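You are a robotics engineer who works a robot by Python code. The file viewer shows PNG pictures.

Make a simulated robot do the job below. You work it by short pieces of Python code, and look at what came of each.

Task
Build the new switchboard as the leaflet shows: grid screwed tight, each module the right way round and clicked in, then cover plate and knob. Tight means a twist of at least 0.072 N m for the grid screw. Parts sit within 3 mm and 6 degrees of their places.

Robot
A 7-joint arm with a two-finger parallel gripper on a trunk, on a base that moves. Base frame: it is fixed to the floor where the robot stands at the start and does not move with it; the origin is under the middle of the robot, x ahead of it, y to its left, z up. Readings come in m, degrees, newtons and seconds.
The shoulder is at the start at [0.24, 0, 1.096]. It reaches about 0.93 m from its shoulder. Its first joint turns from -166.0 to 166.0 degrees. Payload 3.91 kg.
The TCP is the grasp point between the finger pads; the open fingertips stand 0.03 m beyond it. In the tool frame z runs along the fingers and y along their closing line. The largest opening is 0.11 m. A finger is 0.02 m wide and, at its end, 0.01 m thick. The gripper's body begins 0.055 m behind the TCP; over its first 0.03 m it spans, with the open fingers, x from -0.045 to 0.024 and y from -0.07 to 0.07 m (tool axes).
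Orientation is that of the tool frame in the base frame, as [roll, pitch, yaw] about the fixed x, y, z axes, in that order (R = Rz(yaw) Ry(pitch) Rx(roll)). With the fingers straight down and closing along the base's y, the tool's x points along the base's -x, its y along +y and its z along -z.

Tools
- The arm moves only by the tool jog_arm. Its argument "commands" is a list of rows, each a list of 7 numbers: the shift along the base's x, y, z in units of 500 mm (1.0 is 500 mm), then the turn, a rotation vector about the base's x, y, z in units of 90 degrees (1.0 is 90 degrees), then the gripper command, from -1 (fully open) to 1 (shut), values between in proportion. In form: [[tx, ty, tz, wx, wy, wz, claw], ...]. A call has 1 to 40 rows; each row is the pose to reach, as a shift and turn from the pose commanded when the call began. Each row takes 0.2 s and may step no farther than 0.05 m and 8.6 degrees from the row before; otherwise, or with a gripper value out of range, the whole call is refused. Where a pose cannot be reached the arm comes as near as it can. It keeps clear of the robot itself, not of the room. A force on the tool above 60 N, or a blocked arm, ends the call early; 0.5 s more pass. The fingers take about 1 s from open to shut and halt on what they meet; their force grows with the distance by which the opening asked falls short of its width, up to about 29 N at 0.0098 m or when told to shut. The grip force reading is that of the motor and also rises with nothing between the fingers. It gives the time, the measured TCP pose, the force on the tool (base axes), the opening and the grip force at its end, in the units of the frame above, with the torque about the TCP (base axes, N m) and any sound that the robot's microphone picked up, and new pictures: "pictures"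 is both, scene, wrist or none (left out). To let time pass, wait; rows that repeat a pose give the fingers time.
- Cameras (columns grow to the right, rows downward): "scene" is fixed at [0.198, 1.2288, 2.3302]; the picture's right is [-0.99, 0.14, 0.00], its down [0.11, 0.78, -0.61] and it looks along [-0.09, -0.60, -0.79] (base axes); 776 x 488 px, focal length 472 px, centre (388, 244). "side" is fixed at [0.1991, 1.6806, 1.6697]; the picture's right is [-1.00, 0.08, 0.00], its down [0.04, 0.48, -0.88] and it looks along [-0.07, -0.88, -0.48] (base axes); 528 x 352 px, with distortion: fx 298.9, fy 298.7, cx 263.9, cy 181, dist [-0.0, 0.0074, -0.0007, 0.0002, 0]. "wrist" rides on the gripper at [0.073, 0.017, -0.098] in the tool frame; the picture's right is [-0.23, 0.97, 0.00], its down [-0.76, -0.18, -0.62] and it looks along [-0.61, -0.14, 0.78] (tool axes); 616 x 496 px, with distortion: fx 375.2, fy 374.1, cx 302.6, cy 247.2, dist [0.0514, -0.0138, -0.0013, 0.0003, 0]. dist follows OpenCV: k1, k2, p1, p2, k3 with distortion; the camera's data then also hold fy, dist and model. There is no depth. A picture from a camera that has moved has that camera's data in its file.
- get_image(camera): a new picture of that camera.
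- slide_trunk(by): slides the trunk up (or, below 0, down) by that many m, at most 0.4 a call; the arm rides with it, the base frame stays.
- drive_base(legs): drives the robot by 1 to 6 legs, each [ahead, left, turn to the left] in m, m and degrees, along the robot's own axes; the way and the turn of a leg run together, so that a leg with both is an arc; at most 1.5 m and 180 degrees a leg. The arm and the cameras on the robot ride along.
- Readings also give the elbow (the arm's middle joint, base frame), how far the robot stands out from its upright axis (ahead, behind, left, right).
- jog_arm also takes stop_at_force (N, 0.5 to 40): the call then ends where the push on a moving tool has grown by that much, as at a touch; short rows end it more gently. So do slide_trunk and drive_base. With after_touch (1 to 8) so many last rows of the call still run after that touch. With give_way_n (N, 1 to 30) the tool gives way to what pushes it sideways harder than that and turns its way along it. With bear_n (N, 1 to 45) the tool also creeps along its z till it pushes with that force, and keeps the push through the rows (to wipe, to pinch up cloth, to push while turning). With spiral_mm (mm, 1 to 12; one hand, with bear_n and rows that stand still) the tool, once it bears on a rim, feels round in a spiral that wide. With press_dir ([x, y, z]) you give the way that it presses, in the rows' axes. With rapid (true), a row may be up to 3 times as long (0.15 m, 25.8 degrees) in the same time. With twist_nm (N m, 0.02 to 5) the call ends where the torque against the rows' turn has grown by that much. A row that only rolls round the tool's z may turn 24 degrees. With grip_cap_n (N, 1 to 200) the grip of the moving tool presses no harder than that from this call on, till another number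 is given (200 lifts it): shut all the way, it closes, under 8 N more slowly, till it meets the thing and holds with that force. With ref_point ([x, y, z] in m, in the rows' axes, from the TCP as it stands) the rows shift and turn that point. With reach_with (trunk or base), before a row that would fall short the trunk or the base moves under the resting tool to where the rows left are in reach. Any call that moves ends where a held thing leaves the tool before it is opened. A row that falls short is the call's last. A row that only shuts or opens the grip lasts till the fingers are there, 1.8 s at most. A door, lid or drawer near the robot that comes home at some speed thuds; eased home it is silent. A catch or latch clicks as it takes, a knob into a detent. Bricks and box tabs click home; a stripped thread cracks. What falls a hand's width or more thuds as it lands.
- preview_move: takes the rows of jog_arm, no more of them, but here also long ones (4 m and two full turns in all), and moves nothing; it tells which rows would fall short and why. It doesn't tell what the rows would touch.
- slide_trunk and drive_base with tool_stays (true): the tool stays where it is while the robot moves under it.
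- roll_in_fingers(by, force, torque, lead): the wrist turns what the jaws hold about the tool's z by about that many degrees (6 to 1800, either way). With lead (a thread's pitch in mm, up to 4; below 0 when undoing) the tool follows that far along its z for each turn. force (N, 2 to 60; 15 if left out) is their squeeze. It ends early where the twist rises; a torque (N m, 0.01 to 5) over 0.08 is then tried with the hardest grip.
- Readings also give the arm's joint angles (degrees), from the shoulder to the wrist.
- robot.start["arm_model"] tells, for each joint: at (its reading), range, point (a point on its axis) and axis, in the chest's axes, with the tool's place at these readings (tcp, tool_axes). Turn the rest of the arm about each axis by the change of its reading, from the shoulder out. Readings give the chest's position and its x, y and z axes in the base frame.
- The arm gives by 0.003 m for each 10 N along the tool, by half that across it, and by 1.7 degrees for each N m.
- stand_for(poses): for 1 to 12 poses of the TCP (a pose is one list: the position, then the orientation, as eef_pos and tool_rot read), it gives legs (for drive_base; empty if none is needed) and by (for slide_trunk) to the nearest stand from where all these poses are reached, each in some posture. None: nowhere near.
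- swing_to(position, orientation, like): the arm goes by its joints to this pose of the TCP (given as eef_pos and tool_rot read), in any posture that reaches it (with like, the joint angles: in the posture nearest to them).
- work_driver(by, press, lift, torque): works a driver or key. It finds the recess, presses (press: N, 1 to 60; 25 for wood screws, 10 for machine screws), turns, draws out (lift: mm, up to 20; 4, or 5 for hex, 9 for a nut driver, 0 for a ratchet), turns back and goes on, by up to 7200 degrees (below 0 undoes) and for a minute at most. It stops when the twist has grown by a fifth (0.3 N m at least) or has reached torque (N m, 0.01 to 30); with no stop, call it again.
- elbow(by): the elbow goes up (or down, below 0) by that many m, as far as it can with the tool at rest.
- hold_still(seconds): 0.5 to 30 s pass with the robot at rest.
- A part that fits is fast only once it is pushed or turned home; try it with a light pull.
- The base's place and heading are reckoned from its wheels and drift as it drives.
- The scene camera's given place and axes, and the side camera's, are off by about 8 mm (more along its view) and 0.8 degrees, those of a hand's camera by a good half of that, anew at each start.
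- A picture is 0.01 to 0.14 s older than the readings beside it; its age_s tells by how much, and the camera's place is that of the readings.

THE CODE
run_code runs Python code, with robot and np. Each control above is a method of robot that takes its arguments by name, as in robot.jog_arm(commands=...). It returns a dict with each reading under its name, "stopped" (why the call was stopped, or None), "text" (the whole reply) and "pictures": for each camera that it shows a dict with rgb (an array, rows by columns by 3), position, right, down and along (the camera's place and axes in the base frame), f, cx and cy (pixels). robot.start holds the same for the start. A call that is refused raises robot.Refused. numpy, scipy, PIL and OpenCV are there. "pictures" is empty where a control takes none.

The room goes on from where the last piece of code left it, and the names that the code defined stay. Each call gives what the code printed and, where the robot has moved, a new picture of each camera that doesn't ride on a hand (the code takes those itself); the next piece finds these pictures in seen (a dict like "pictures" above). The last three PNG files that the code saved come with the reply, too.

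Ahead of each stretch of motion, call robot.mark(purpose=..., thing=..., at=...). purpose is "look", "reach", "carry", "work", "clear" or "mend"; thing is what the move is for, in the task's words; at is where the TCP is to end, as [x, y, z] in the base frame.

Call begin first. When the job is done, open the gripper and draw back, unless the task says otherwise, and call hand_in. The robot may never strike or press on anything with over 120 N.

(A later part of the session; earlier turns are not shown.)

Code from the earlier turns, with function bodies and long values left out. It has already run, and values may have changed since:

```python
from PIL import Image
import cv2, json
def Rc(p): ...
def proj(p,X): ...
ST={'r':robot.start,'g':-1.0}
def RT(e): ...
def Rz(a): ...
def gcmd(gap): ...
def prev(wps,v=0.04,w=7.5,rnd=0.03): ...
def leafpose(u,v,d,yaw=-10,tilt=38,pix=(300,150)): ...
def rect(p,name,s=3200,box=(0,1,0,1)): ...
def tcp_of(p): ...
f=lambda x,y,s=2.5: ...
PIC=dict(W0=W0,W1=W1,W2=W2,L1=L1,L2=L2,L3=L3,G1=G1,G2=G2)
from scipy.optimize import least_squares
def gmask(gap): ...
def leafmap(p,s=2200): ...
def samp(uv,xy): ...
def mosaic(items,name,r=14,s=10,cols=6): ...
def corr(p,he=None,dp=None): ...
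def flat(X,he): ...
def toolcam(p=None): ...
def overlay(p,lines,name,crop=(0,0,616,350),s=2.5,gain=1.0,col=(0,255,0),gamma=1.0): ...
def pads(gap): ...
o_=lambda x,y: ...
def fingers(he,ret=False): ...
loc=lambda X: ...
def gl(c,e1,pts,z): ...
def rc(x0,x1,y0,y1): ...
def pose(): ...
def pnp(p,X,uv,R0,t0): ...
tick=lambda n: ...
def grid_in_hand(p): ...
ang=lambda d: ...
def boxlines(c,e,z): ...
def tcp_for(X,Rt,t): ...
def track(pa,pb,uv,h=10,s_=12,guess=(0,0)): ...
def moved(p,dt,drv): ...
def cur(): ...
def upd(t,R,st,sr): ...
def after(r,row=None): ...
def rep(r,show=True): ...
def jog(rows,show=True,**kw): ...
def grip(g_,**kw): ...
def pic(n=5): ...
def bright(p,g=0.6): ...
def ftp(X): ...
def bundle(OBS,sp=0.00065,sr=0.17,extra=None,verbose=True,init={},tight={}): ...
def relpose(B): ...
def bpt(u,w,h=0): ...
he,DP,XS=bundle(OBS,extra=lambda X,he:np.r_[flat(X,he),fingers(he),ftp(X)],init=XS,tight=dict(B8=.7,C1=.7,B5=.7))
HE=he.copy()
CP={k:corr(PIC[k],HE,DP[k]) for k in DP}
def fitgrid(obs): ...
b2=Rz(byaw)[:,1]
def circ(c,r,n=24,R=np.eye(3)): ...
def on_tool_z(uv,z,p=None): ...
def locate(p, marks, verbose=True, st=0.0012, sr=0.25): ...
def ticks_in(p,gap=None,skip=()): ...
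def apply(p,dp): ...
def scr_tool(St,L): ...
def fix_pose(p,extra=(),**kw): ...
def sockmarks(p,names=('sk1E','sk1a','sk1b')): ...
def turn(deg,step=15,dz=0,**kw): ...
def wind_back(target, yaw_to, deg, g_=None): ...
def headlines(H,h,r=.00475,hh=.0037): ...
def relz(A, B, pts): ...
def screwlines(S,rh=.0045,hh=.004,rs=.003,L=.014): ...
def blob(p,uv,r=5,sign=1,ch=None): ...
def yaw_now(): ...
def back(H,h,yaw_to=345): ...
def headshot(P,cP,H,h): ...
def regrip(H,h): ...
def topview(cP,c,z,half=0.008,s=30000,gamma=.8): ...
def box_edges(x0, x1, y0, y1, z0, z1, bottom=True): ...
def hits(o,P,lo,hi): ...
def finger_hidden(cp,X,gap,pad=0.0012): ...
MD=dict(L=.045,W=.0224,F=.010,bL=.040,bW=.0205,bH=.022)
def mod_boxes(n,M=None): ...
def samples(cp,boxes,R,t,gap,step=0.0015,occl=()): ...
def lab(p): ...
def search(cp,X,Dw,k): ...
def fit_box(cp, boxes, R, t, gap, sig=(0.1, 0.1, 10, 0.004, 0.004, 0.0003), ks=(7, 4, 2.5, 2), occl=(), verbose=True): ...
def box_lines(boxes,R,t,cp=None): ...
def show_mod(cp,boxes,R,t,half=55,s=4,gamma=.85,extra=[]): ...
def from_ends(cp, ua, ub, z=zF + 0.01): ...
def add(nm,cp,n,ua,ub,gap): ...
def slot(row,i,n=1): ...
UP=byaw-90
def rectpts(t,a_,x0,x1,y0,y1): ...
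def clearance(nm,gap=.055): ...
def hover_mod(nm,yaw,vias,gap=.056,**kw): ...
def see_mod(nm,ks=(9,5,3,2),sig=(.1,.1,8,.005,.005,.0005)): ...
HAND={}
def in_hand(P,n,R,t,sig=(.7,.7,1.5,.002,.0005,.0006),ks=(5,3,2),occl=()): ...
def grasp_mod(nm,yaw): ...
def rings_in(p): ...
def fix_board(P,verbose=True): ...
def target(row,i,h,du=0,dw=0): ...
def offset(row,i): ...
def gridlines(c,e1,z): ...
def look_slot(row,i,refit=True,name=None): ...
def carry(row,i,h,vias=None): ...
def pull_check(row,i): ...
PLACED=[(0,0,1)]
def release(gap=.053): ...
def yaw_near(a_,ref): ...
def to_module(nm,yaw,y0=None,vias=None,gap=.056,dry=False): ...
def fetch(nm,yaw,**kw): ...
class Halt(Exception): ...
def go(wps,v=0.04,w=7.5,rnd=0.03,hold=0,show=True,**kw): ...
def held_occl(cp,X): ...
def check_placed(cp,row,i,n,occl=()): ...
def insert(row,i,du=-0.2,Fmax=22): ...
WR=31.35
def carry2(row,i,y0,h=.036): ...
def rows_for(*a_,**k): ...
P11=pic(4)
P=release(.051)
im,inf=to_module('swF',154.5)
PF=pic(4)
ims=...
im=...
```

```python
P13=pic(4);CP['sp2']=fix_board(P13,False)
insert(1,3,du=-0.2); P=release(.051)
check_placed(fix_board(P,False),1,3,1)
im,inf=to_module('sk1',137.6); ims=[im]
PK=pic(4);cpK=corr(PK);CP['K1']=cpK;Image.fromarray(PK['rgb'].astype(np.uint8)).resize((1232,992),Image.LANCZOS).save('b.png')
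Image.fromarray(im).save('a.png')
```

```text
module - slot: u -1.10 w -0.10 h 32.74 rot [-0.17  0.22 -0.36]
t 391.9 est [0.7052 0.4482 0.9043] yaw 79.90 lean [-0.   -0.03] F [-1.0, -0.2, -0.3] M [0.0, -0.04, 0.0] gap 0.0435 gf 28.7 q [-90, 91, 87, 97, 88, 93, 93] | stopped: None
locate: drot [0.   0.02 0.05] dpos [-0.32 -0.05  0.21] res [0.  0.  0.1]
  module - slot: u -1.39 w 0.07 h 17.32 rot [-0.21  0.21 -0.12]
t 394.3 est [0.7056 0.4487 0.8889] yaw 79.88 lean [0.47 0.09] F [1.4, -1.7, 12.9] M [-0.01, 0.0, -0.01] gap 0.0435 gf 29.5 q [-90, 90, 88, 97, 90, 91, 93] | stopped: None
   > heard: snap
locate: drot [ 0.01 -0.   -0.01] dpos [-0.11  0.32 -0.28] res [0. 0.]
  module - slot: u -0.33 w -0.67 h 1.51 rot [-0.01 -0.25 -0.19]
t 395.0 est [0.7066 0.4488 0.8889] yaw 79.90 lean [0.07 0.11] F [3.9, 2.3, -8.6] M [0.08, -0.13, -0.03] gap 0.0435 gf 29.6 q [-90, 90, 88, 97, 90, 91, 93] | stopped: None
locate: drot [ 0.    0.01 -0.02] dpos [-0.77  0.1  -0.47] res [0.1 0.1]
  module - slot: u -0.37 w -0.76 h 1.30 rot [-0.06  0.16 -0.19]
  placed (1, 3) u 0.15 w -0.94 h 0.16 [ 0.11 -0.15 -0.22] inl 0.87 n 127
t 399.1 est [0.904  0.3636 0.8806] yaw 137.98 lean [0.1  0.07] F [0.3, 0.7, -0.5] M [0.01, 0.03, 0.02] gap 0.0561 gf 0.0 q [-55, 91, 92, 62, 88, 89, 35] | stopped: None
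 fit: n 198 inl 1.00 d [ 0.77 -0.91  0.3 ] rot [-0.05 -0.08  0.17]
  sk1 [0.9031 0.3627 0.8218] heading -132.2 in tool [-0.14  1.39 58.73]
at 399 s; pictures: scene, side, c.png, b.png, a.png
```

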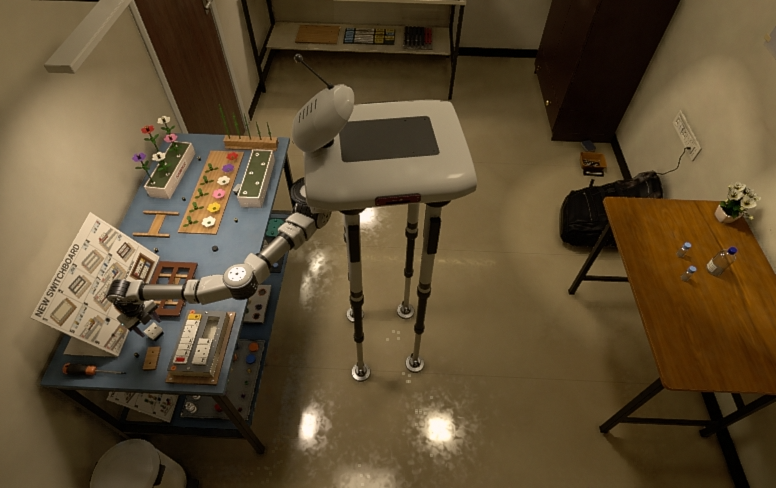

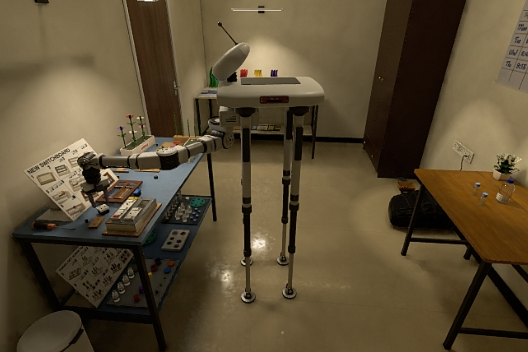

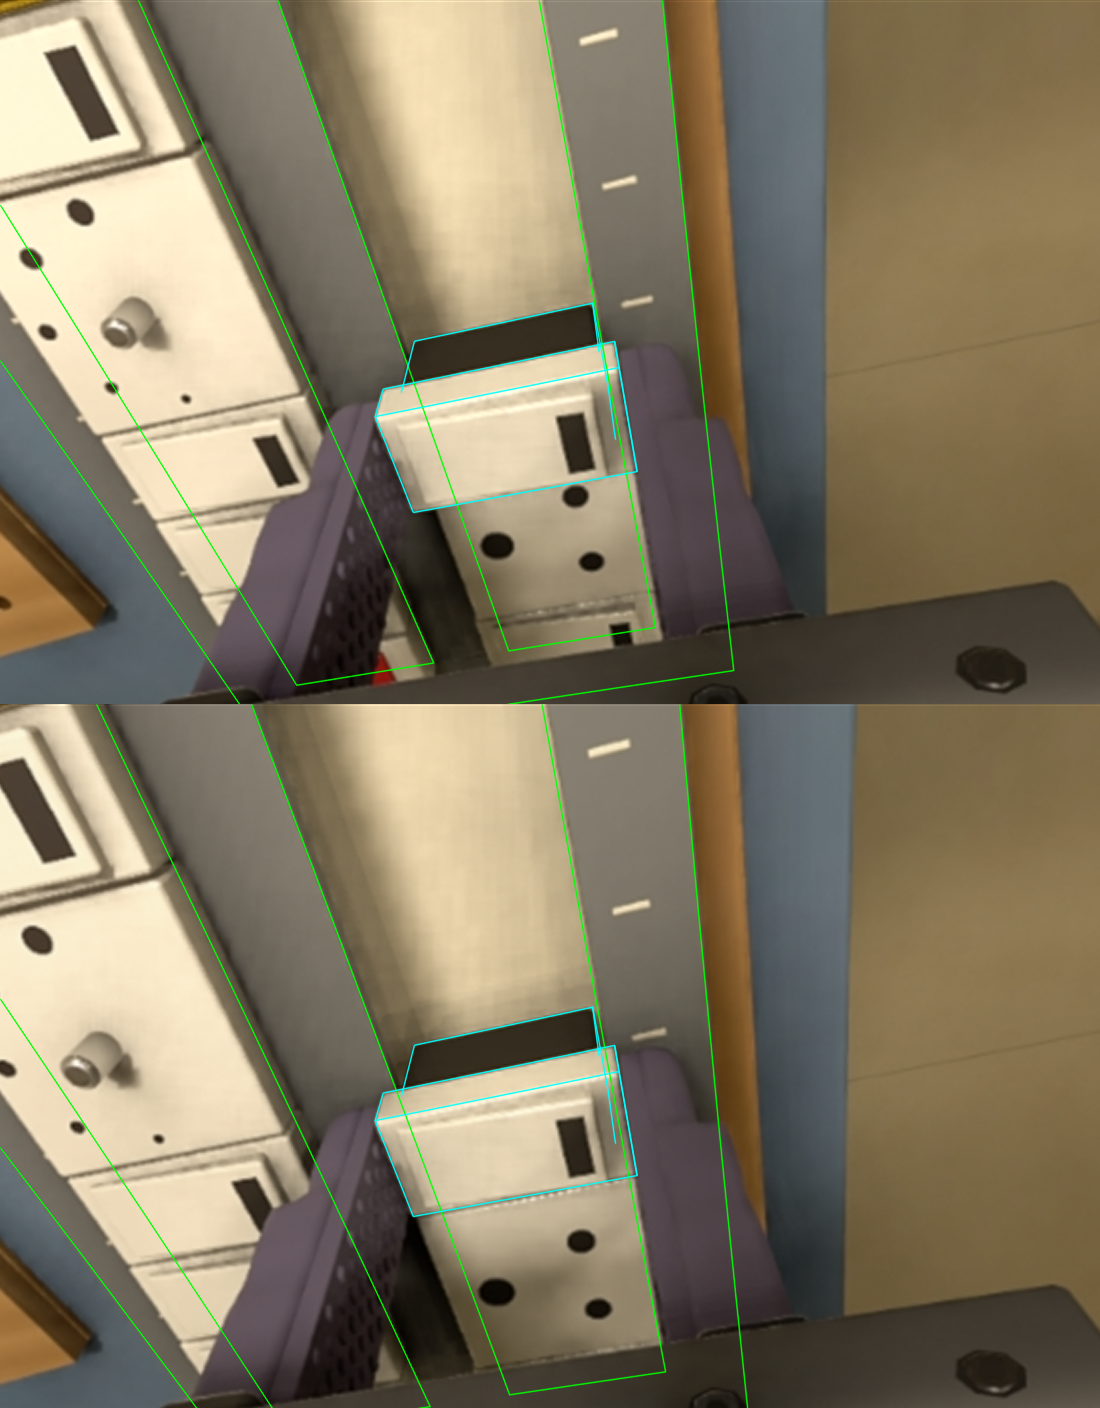

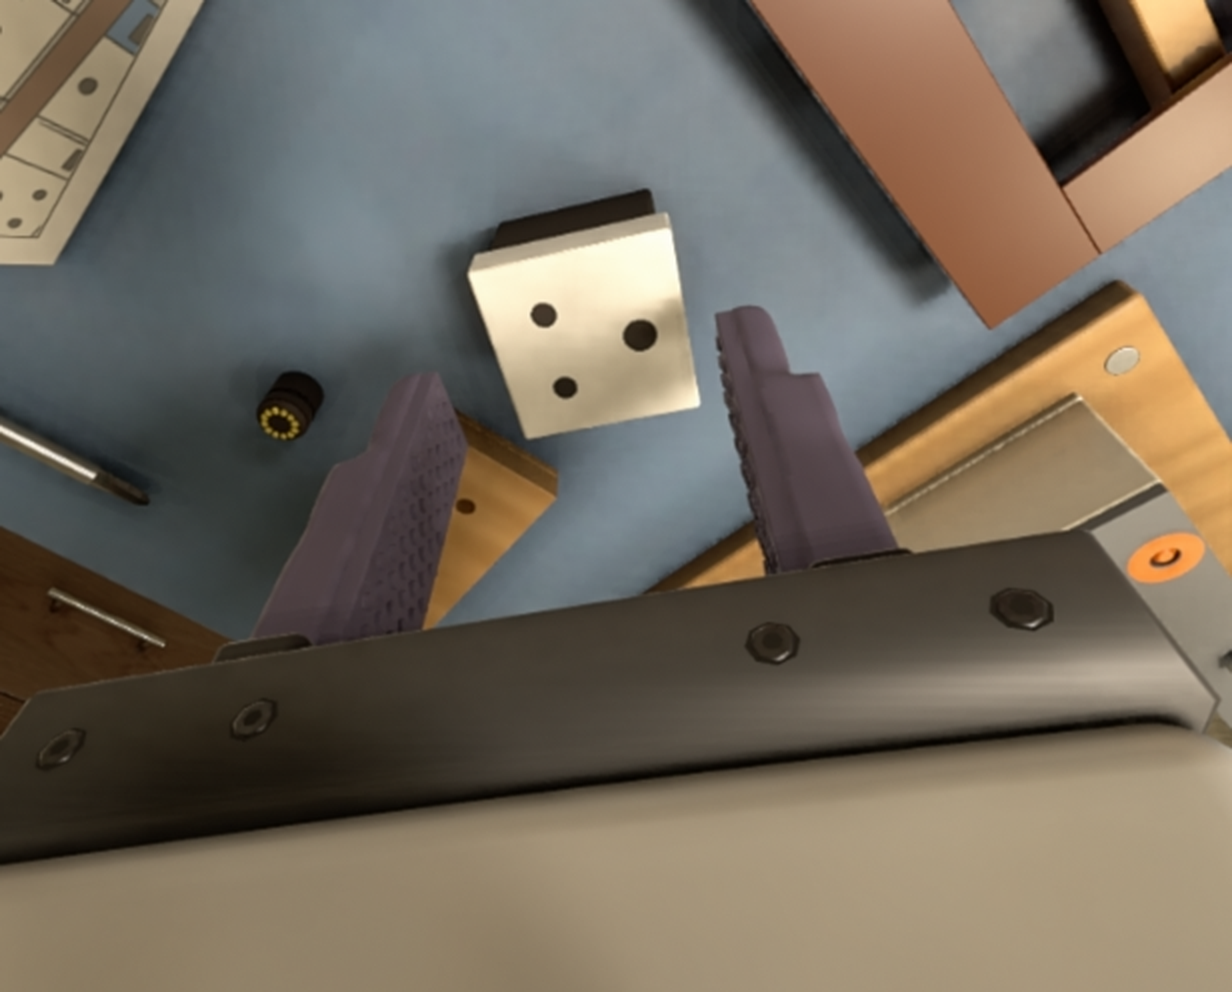

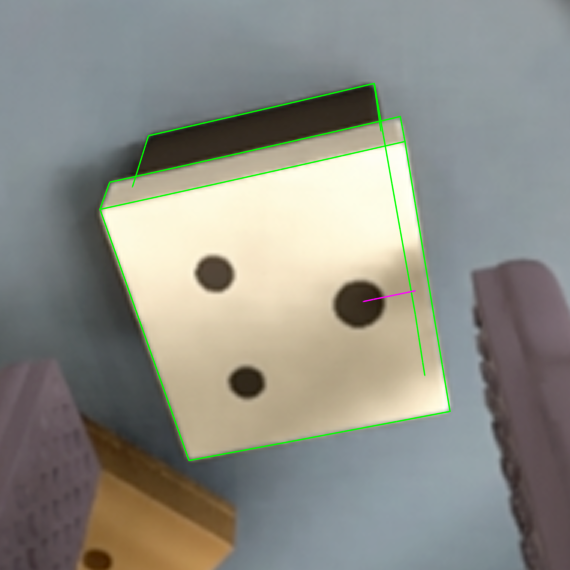

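```python
ims=grasp_mod('sk1',137.6)
Image.fromarray(np.hstack(ims)).save('a.png')
if ST['g']>0.9:
    carry2(1,4,137.6); im,o=look_slot(1,4,name='b.png')
```

```text
fit: n 200 inl 0.98 d [-0.57  0.7   0.13] rot [-0.05 -0.09 -0.1 ]
  sk1 [0.9025 0.3634 0.8217] heading -132.3 in tool [ 0.94 -1.17 31.56]
t 401.0 est [0.901  0.3632 0.8532] yaw 137.88 lean [0.09 0.05] F [0.4, 0.3, 1.1] M [0.0, 0.01, 0.0] gap 0.0433 gf 29.1 q [-55, 89, 93, 63, 90, 87, 35] | stopped: None
   > mean force: [0.0, 0.28, -0.14]
  in hand [ 0.51  0.19 31.82] turn [0.07 0.26 0.2 ] inl 0.98 n 161
t 405.1 est [0.6979 0.417  0.9217] yaw -100.45 lean [-0.06 -0.32] F [0.1, 0.1, 0.2] M [0.01, 0.01, 0.0] gap 0.0433 gf 29.5 q [-90, 97, 90, 102, 82, 89, -92] | stopped: None
locate: drot [0.05 0.25 0.16] dpos [-0.39 -1.89 -1.29] res [0.3 0.2]
  in hand [ 0.44  0.13 31.82] turn [-0.    0.43  0.32] inl 0.79 n 160
  module - slot: u -0.85 w 1.31 h 33.79 rot [ 0.1   0.25 -0.49]
at 405 s; pictures: scene, side, a.png, b.png
```

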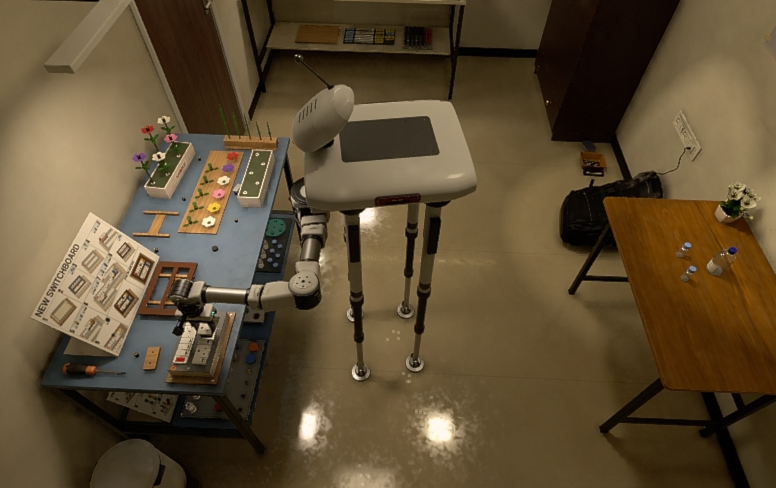

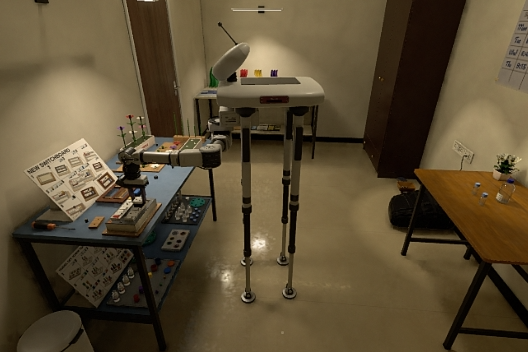

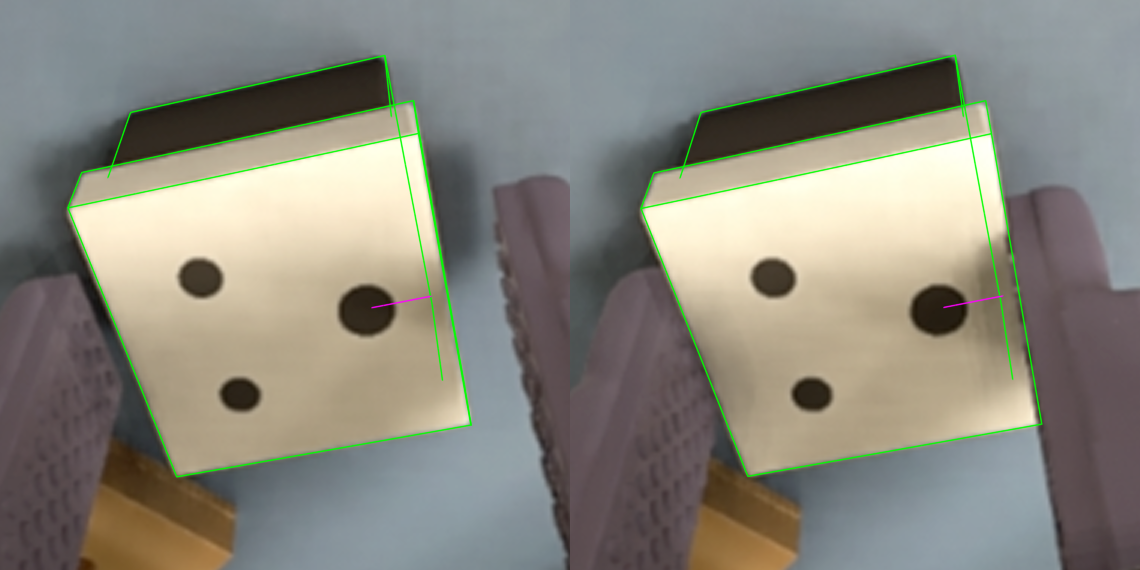

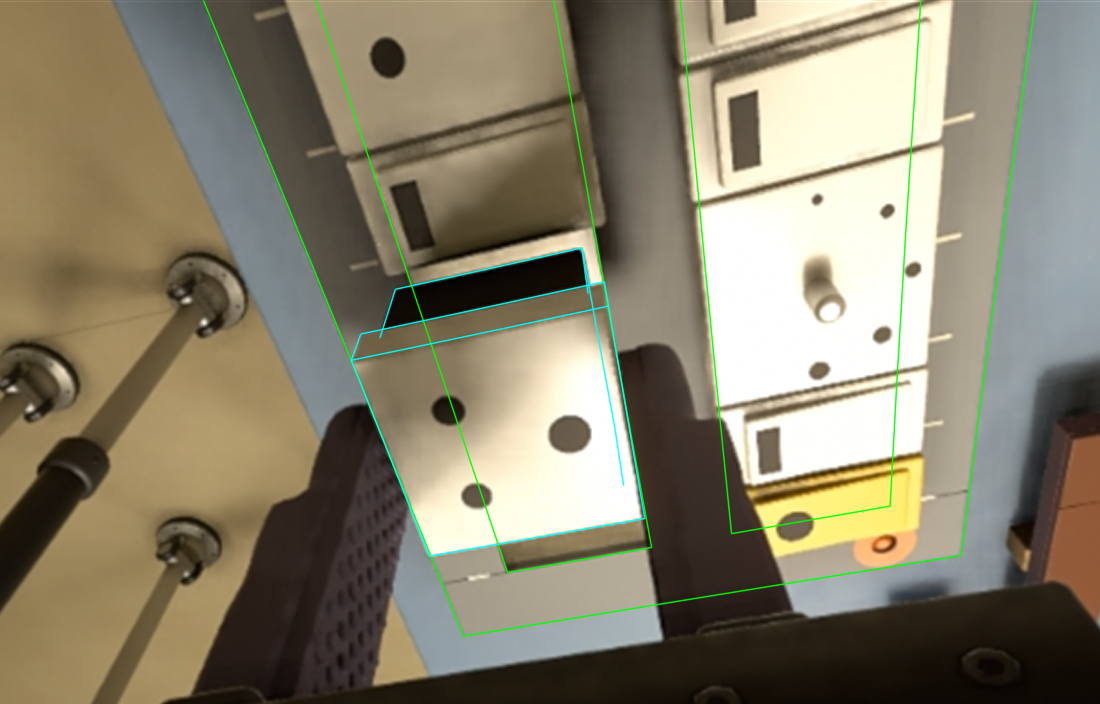

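```python
P14=pic(4);CP['sp3']=fix_board(P14,False)
insert(1,4,du=-0.2); P=release(.051)
check_placed(fix_board(P,False),1,4,2)
print(yaw_now())
to_module('blue',168.7,dry=True)
```

```text
module - slot: u -1.25 w 1.33 h 33.46 rot [ 0.11  0.29 -0.47]
t 406.4 est [0.6999 0.4161 0.9014] yaw -99.95 lean [ 0.23 -0.3 ] F [-0.8, -0.5, -0.5] M [0.0, 0.04, -0.02] gap 0.0433 gf 29.1 q [-90, 96, 91, 102, 84, 87, -92] | stopped: None
  few marks 1
  module - slot: u 0.64 w -1.14 h 14.75 rot [ 0.17 -0.28 -0.15]
t 408.4 est [0.6997 0.4156 0.8882] yaw -100.01 lean [ 0.19 -0.08] F [1.7, 0.0, 10.0] M [-0.06, 0.31, 0.02] gap 0.0433 gf 28.9 q [-90, 95, 93, 103, 86, 86, -92] | stopped: None
   > heard: snap
  few marks 1
  module - slot: u 0.25 w -1.04 h 1.53 rot [ 0.38 -0.2  -0.21]
t 409.1 est [0.6998 0.4157 0.8882] yaw -100.01 lean [ 0.18 -0.08] F [3.8, 0.9, -7.4] M [0.01, -0.05, -0.02] gap 0.0433 gf 28.9 q [-90, 95, 92, 103, 86, 86, -92] | stopped: None
  few marks 1
  module - slot: u 0.28 w -1.04 h 1.55 rot [ 0.38 -0.19 -0.21]
  few marks 1
  few marks 1
  placed (1, 4) u 0.37 w 0.73 h 0.50 [-0.33 -0.04  0.03] inl 0.87 n 85
259.98749269856944
15 rows: every row is in reach
at 410 s; pictures: scene, side, c.png
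```

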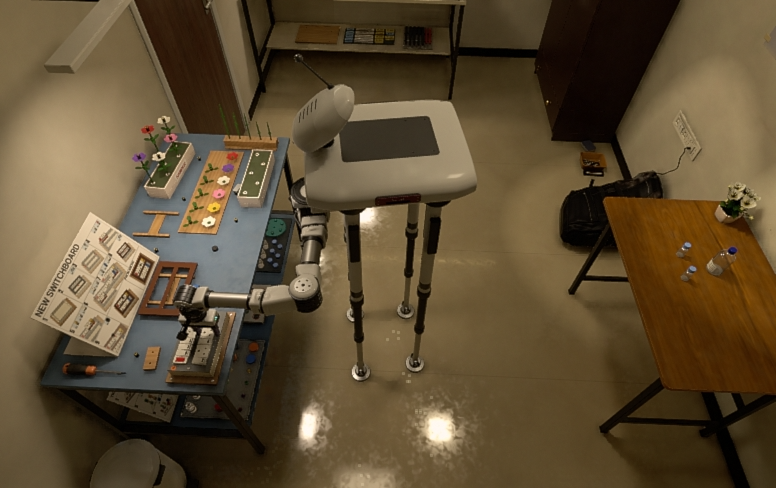

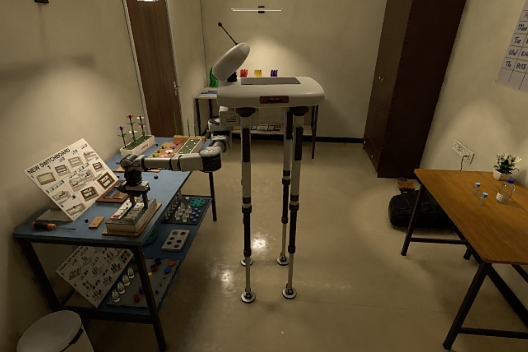

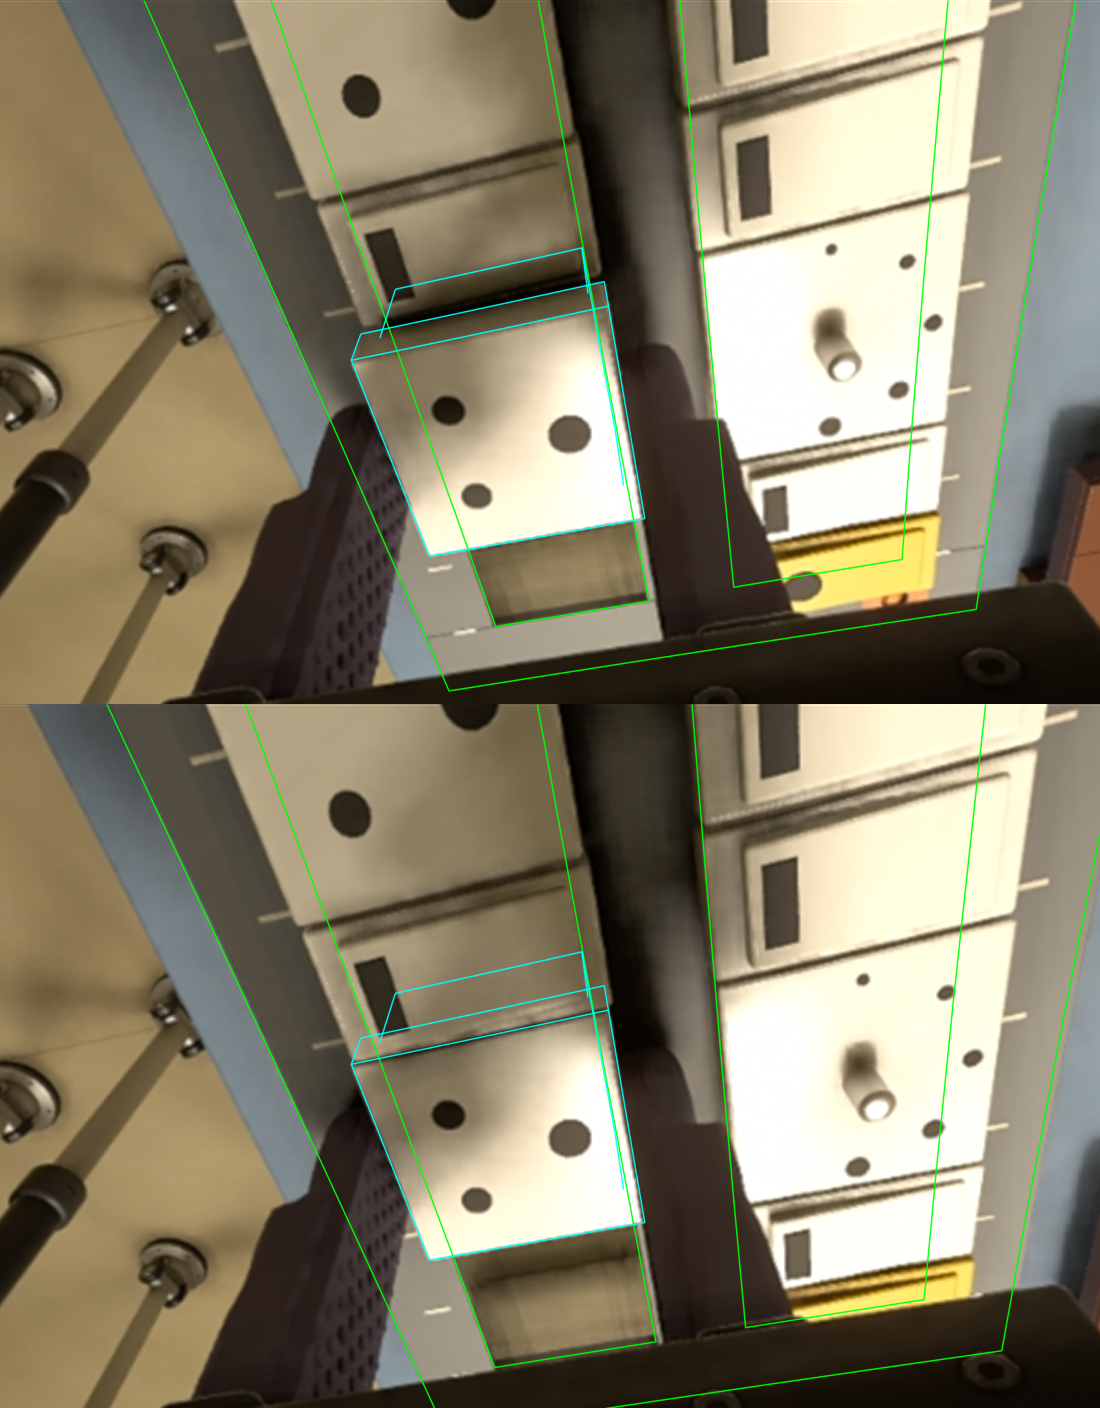

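```python
Prel14=P
im,inf=to_module('blue',168.7)
PB=pic(5);cpB=corr(PB);CP['BL1']=cpB;Image.fromarray(PB['rgb'].astype(np.uint8)).resize((1540,1240),Image.LANCZOS).save('b.png')
Image.fromarray(im).save('a.png')
```

```text
t 413.6 est [0.7767 0.2102 0.8797] yaw 168.53 lean [ 0.12 -0.09] F [-0.2, 0.1, -0.1] M [-0.01, 0.0, 0.02] gap 0.0563 gf 0.1 q [-67, 93, 92, 107, 88, 88, -29] | stopped: None
 fit: n 158 inl 0.96 d [ 0.48  1.41 -0.37] rot [-0.01 -0.02 -0.34]
  blue [0.7781 0.2129 0.8212] heading -101.6 in tool [ 0.73 -2.94 58.5 ]
at 414 s; pictures: scene, side, b.png, a.png
```

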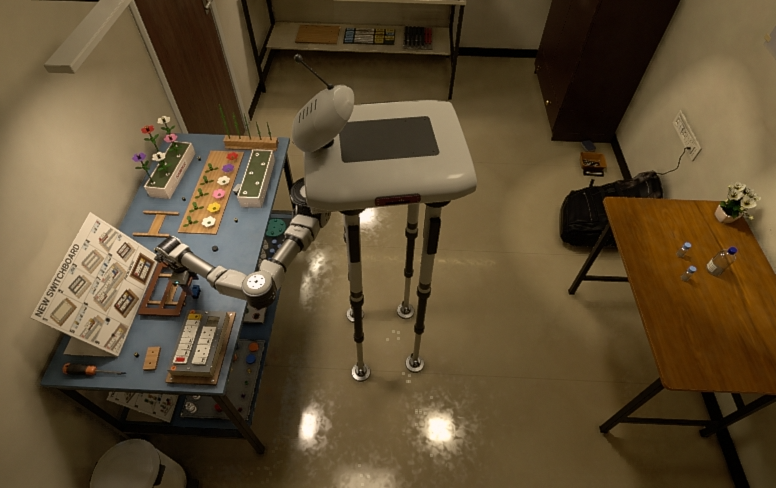

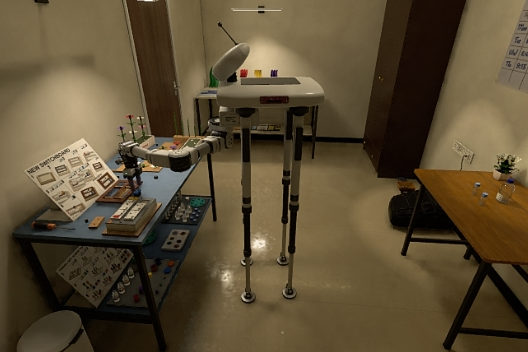

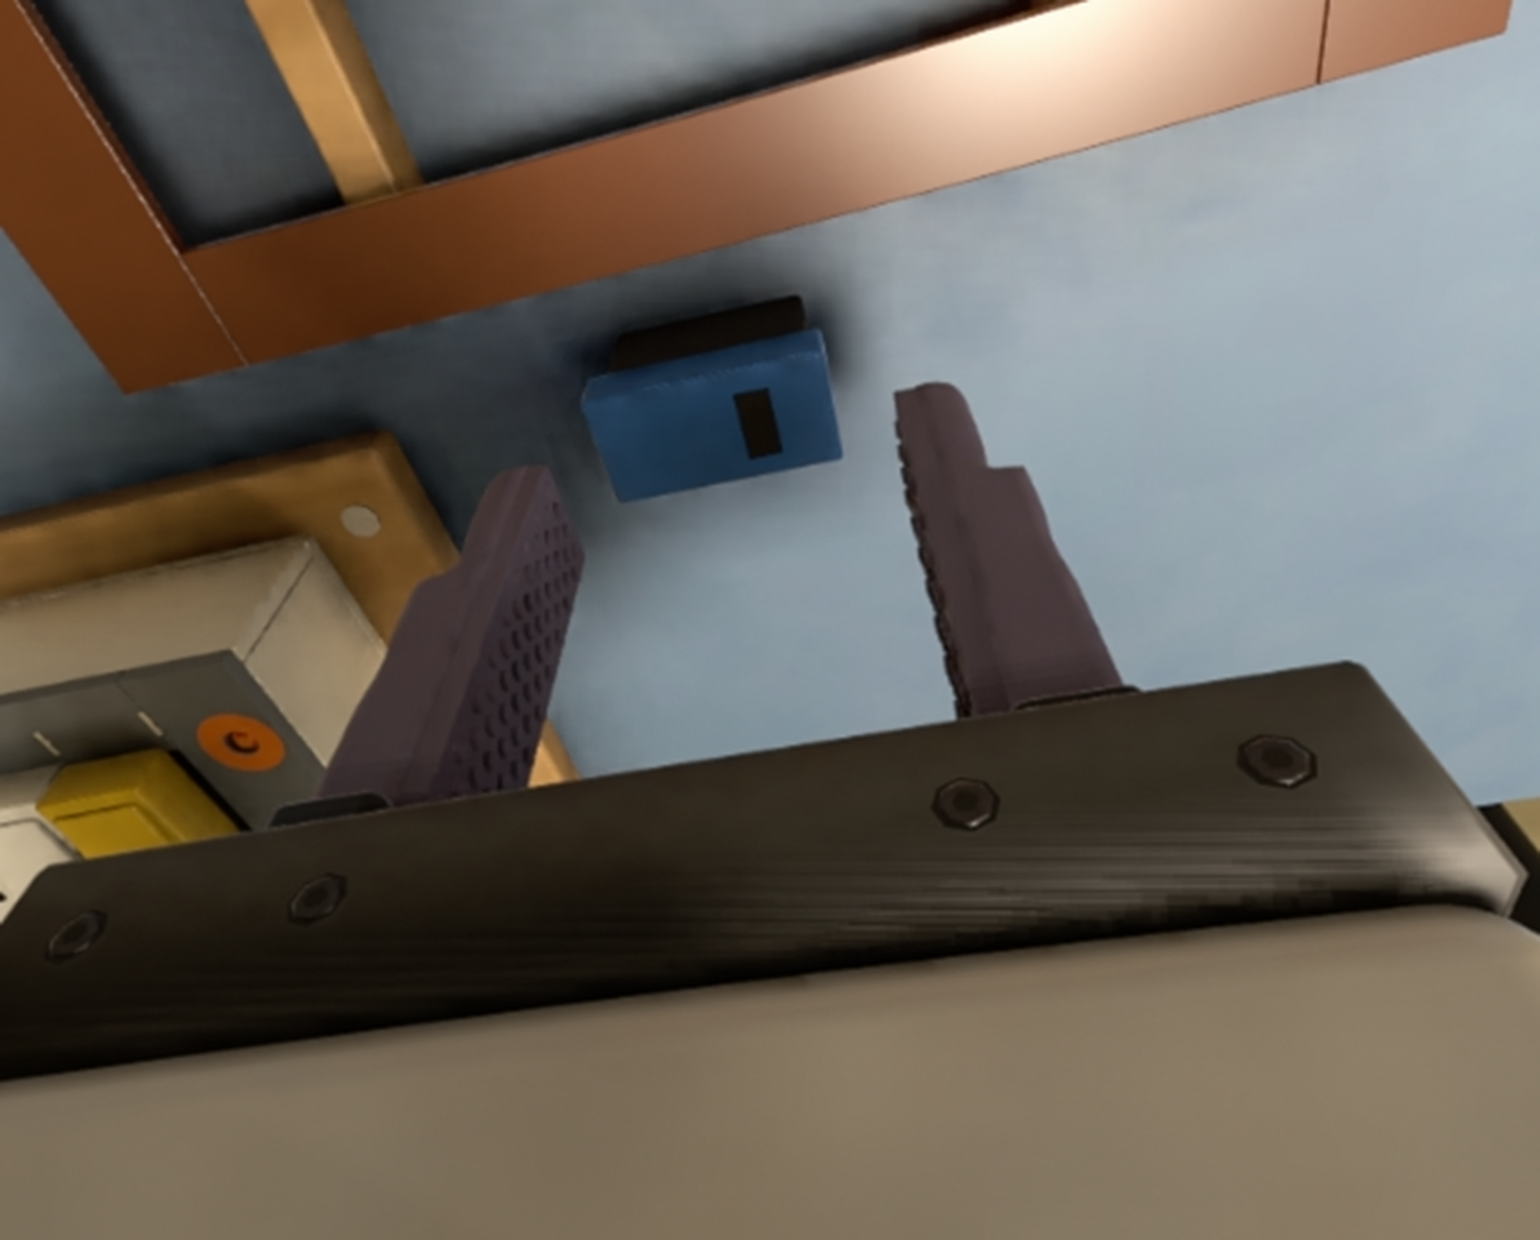

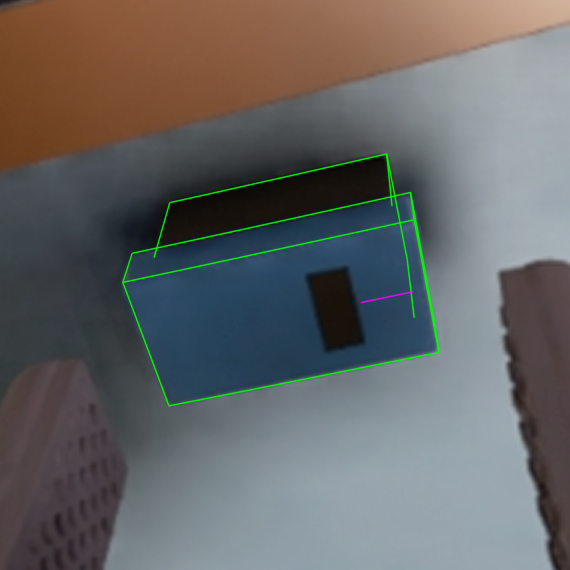

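```python
print(list(PIC.keys())); print(list(CP.keys())); print(list(XS.keys()))
im=cv2.resize(cpK['rgb'][0:150,0:130].astype(np.uint8),None,fx=7,fy=7,interpolation=cv2.INTER_CUBIC)
Image.fromarray(im).save('a.png')
import glob,os
print(sorted(glob.glob('*.png')))
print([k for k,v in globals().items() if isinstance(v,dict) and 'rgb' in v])
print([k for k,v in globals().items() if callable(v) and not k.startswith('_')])
```

```text
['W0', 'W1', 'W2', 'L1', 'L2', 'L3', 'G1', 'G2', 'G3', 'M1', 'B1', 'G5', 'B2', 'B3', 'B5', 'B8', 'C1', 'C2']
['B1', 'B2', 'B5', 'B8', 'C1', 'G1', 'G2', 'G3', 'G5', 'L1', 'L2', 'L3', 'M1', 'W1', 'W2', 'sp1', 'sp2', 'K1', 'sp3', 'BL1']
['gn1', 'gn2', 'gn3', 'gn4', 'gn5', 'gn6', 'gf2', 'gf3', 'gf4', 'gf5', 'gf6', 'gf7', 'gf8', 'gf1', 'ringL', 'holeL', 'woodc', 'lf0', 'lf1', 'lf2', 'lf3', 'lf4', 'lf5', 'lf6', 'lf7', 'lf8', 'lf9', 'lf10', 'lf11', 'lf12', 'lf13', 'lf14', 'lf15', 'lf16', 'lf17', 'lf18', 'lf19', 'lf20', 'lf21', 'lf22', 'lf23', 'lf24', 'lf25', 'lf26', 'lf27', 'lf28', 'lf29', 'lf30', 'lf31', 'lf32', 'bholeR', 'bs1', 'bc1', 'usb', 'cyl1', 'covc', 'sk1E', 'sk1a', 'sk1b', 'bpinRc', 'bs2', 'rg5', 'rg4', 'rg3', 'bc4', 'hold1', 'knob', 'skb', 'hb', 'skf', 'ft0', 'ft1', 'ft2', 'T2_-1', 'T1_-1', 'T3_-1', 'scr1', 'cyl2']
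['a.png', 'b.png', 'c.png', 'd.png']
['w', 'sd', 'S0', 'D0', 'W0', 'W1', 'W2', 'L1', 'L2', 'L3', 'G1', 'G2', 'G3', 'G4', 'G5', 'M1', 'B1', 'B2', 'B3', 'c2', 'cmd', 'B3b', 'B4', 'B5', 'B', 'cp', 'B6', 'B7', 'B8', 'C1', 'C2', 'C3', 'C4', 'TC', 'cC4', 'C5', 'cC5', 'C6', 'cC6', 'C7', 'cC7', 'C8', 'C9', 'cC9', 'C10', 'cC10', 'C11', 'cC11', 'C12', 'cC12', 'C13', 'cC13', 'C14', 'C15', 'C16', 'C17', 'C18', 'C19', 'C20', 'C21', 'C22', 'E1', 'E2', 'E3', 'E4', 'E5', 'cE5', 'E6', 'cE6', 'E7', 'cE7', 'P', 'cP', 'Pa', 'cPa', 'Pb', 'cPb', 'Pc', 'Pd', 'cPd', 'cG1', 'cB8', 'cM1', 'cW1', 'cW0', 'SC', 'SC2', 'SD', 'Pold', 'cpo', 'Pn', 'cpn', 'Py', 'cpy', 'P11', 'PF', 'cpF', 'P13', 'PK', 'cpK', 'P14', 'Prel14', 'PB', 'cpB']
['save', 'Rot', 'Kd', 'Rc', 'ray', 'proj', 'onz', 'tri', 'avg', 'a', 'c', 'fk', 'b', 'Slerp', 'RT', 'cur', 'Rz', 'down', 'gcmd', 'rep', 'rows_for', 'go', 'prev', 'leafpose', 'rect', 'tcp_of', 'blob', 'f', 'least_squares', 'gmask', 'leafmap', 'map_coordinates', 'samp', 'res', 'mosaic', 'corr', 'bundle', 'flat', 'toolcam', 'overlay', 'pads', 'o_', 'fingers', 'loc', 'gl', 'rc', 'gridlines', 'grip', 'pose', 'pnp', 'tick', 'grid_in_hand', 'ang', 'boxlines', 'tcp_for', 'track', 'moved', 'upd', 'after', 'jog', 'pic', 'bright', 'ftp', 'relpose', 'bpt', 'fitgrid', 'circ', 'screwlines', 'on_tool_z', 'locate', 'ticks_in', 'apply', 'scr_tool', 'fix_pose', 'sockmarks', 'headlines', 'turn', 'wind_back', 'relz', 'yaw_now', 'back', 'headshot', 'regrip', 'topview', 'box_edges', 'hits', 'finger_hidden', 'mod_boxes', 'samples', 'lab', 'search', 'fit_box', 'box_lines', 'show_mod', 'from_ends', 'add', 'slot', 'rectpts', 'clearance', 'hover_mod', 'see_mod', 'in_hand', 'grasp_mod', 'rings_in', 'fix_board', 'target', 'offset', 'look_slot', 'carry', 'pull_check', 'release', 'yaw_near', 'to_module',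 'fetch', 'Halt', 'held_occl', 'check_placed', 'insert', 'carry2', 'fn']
at 414 s; pictures: a.png
```

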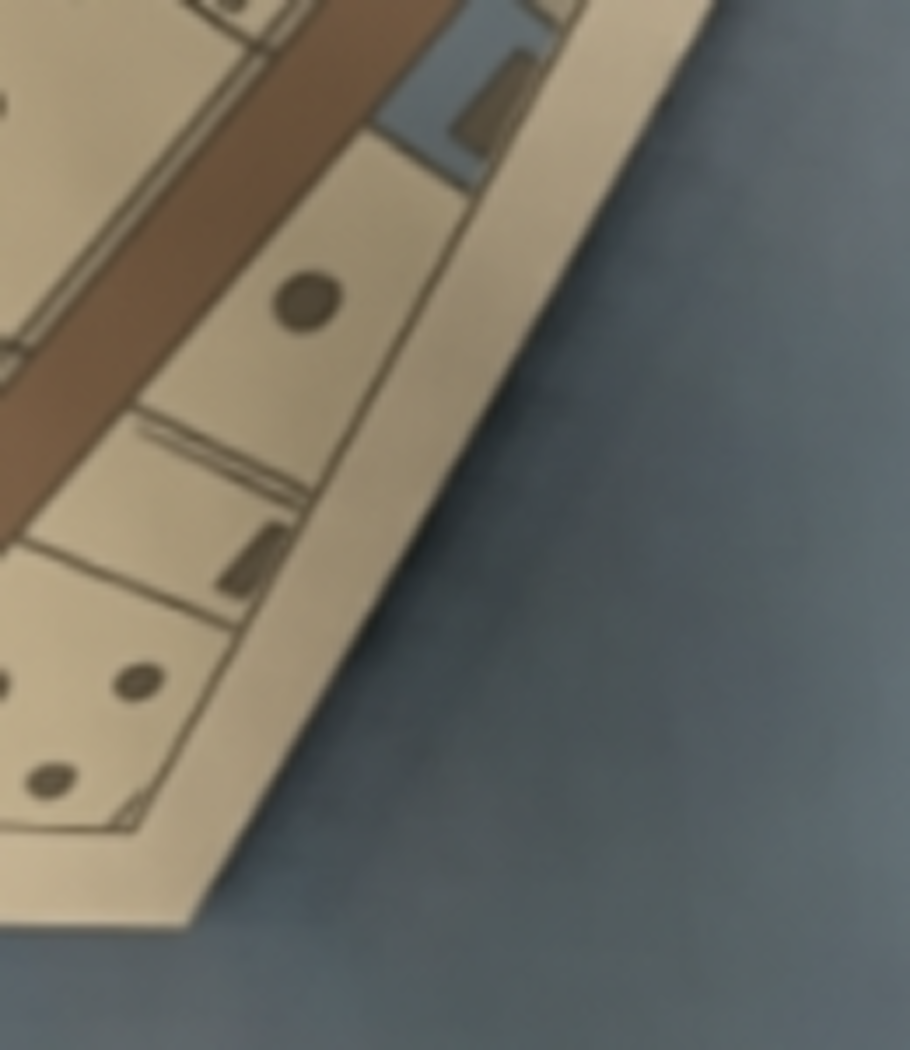

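```python
def board_segs():
    S=[]
    c=[(-112,-70),(112,-70),(112,70),(-112,70)]
    for k in range(4): S.append((bpt(*c[k]),bpt(*c[(k+1)%4]),'g%d'%k))
    H=MD['F']*1e3;L=MD['L']*500
    for row in(0,1):
        occ=sorted(j for r_,i,n in PLACED if r_==row for j in range(i,i+n))
        if not occ: continue
        ua,ub=90.52-22.63*occ[0]-.28,90.52-22.63*(occ[-1]+1)+.28;w=-WR if row==0 else WR
        S+=[(bpt(ua,w-L,H),bpt(ub,w-L,H),'r%df'%row),(bpt(ua,w+L,H),bpt(ub,w+L,H),'r%dn'%row),(bpt(ua,w-L,H),bpt(ua,w+L,H),'r%dl'%row),(bpt(ub,w-L,H),bpt(ub,w+L,H),'r%dr'%row)]
        if row==1 and occ[-1]<7:
            S+=[(bpt(ub-3,10.7),bpt(-90.5,10.7),'w1'),(bpt(ub-3,51),bpt(-90.5,51),'w2'),(bpt(-90.5,10.7),bpt(-90.5,51),'w3')]
    return S
def rows_hidden(cp,X):
    Rb=Rz(UP);o=(cp['position']-bpt(0,0))@Rb;Xb=(X-bpt(0,0))@Rb;h=np.zeros(len(X),bool)
    for r_,i,n in PLACED:
        c=(slot(r_,i,n)-bpt(0,0))@Rb;e=np.array([.0215,.0107+(n-1)*.01132,0])
        h|=hits(o,Xb,c-e,c+e+[0,0,.0098])
        if n==1: h|=hits(o,Xb,c-e*[.85,.8,0],c+e*[.85,.8,0]+[0,0,.0135])
    return h
def tool_occl(boxes,Rh,th,pad=.0015):
    def fn(cp,X):
        q=toolcam();Xt=((X-cp['position'])@Rc(cp))@Rc(q).T+q['position'];o=(q['position']-th)@Rh;Xo=(Xt-th)@Rh;h=np.zeros(len(X),bool)
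        for b_ in boxes: h|=hits(o,Xo,np.array(b_[0::2])-pad,np.array(b_[1::2])+pad)
        return h
    return fn
def fit_pose(P,segs,gap,occl=(),marks=(),ks=(6,3.5,2),st=.0012,sr=.25,step=.002,verbose=True,dp0=None):
    X=[];D=[];ID=[]
    for A,B,nm in segs:
        L=np.linalg.norm(B-A);n=max(2,int(L/step));s=np.linspace(.002/L,1-.002/L,n);X.append(A+s[:,None]*(B-A));D.append(np.tile((B-A)/L,(n,1)));ID+=[nm]*n
    X=np.vstack(X);D=np.vstack(D);ID=np.array(ID);x=np.zeros(6) if dp0 is None else dp0.copy()
    cp=corr(P,HE,x);v=X-cp['position'];z=v@cp['along'];k_=(z>.02)&(np.hypot(v@cp['right'],v@cp['down'])<1.15*z)
    X,D,ID=X[k_],D[k_],ID[k_];k_=~finger_hidden(cp,X,gap,pad=.002)
    for fn in occl: k_&=~fn(cp,X)
    X,D,ID=X[k_],D[k_],ID[k_]
    MX=np.array([m[0] for m in marks]).reshape(-1,3);MU=np.array([m[1] for m in marks]).reshape(-1,2)
    for k in ks:
        tg,nr,ok,G=search(corr(P,HE,x),X,D,k);Xo,tg,nr,w,I=X[ok],tg[ok],nr[ok],np.minimum(G[ok],10)/10,ID[ok];c_=max(k/5,.5)
        raw=lambda x:((proj(corr(P,HE,x),Xo)-tg)*nr).sum(1)
        def res(x):
            e=raw(x)/c_;r=[np.sign(e)*np.sqrt(np.log1p(e*e))*w*.5,x[:3]/np.radians(sr),x[3:]/st]
            if len(MX):
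                m=(proj(corr(P,HE,x),MX)-MU)/.35;n=np.linalg.norm(m,axis=1,keepdims=True)+1e-9;r.append((m*np.sqrt(4*np.log1p(n*n/4))/n).ravel())
            return np.concatenate(r)
        x=least_squares(res,x,x_scale=1e-3).x
    e=raw(x)
    if verbose: print('edges: drot',np.degrees(x[:3]).round(2),'dpos',(x[3:]*1e3).round(2),'inl %.2f n %d marks %d'%((np.abs(e)<.8).mean(),len(e),len(MX)),{str(n):(round(float(np.median(e[I==n])),1),int((I==n).sum())) for n in sorted(set(I))})
    return x,float((np.abs(e)<.8).mean()),len(e)
def marks_in(P,gap,occl=()):
    cp=corr(P);mk=ticks_in(P)
    if mk:
        X=np.array([m[0] for m in mk]);hid=finger_hidden(cp,X,gap,pad=.003)
        for dw in(-.0033,.0033):
            hid|=rows_hidden(cp,X+b2*dw)
            for fn in occl: hid|=fn(cp,X+b2*dw)
        mk=[m for m,h in zip(mk,hid) if not h]
    return mk+rings_in(P)
_pl=list(PLACED)
for nm,PP,np_,n in(('P11',P11,8,2),('P13',P13,9,1),('P14',P14,10,2),('rel',Prel14,11,0)):
    PLACED[:]=_pl[:np_];oc=[tool_occl(mod_boxes(n),HAND['R0'],np.array([0,0,.033]),.003)] if n else []
    g=.0433 if n else .051
    print(nm);x,q,n_=fit_pose(PP,board_segs(),g,oc+[rows_hidden],marks_in(PP,g,oc))
    mk=marks_in(PP,g,oc)
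    if len(mk)>1: locate(PP,mk)
PLACED[:]=_pl
overlay(corr(Prel14,HE,x),[[A,B] for A,B,_ in board_segs()],'a.png');
```

```text
P11
edges: drot [0.03 0.21 0.11] dpos [ 0.44 -0.02 -0.2 ] inl 0.87 n 226 marks 2 {'g0': (-0.1, 63), 'g2': (-0.0, 34), 'r0f': (0.2, 54), 'r0n': (-0.3, 32), 'w1': (0.4, 24), 'w2': (-0.4, 19)}
locate: drot [0.   0.   0.02] dpos [-0.05  0.03 -0.03] res [0. 0.]
P13
edges: drot [0.12 0.02 0.11] dpos [ 0.24  0.3  -1.4 ] inl 0.80 n 275 marks 2 {'g0': (0.1, 60), 'g2': (-0.0, 33), 'r0f': (0.1, 55), 'r0l': (-1.0, 2), 'r0n': (-0.3, 49), 'r1f': (2.2, 20), 'r1l': (-0.0, 1), 'w1': (0.1, 30), 'w2': (-0.6, 25)}
locate: drot [-0.01 -0.   -0.07] dpos [ 0.01  0.04 -0.23] res [0.1 0.1]
P14
edges: drot [ 0.06 -0.08 -0.05] dpos [0.1  0.05 0.48] inl 0.78 n 302 marks 1 {'g0': (0.0, 63), 'g2': (-0.1, 41), 'g3': (-0.0, 41), 'r0f': (0.1, 46), 'r0n': (-0.8, 32), 'r0r': (1.2, 1), 'r1f': (1.5, 12), 'r1n': (1.2, 22), 'r1r': (0.0, 22), 'w1': (0.2, 3), 'w2': (-0.3, 1), 'w3': (-0.1, 18)}
rel
edges: drot [0.22 0.02 0.11] dpos [-1.74  0.42  0.31] inl 0.78 n 301 marks 1 {'g0': (0.0, 54), 'g2': (-0.2, 41), 'r0f': (0.1, 48), 'r0n': (-1.2, 25), 'r1f': (0.5, 29), 'r1n': (0.5, 48), 'r1r': (0.1, 22), 'w1': (0.1, 17), 'w2': (-0.6, 17)}
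at 414 s; pictures: a.png
```

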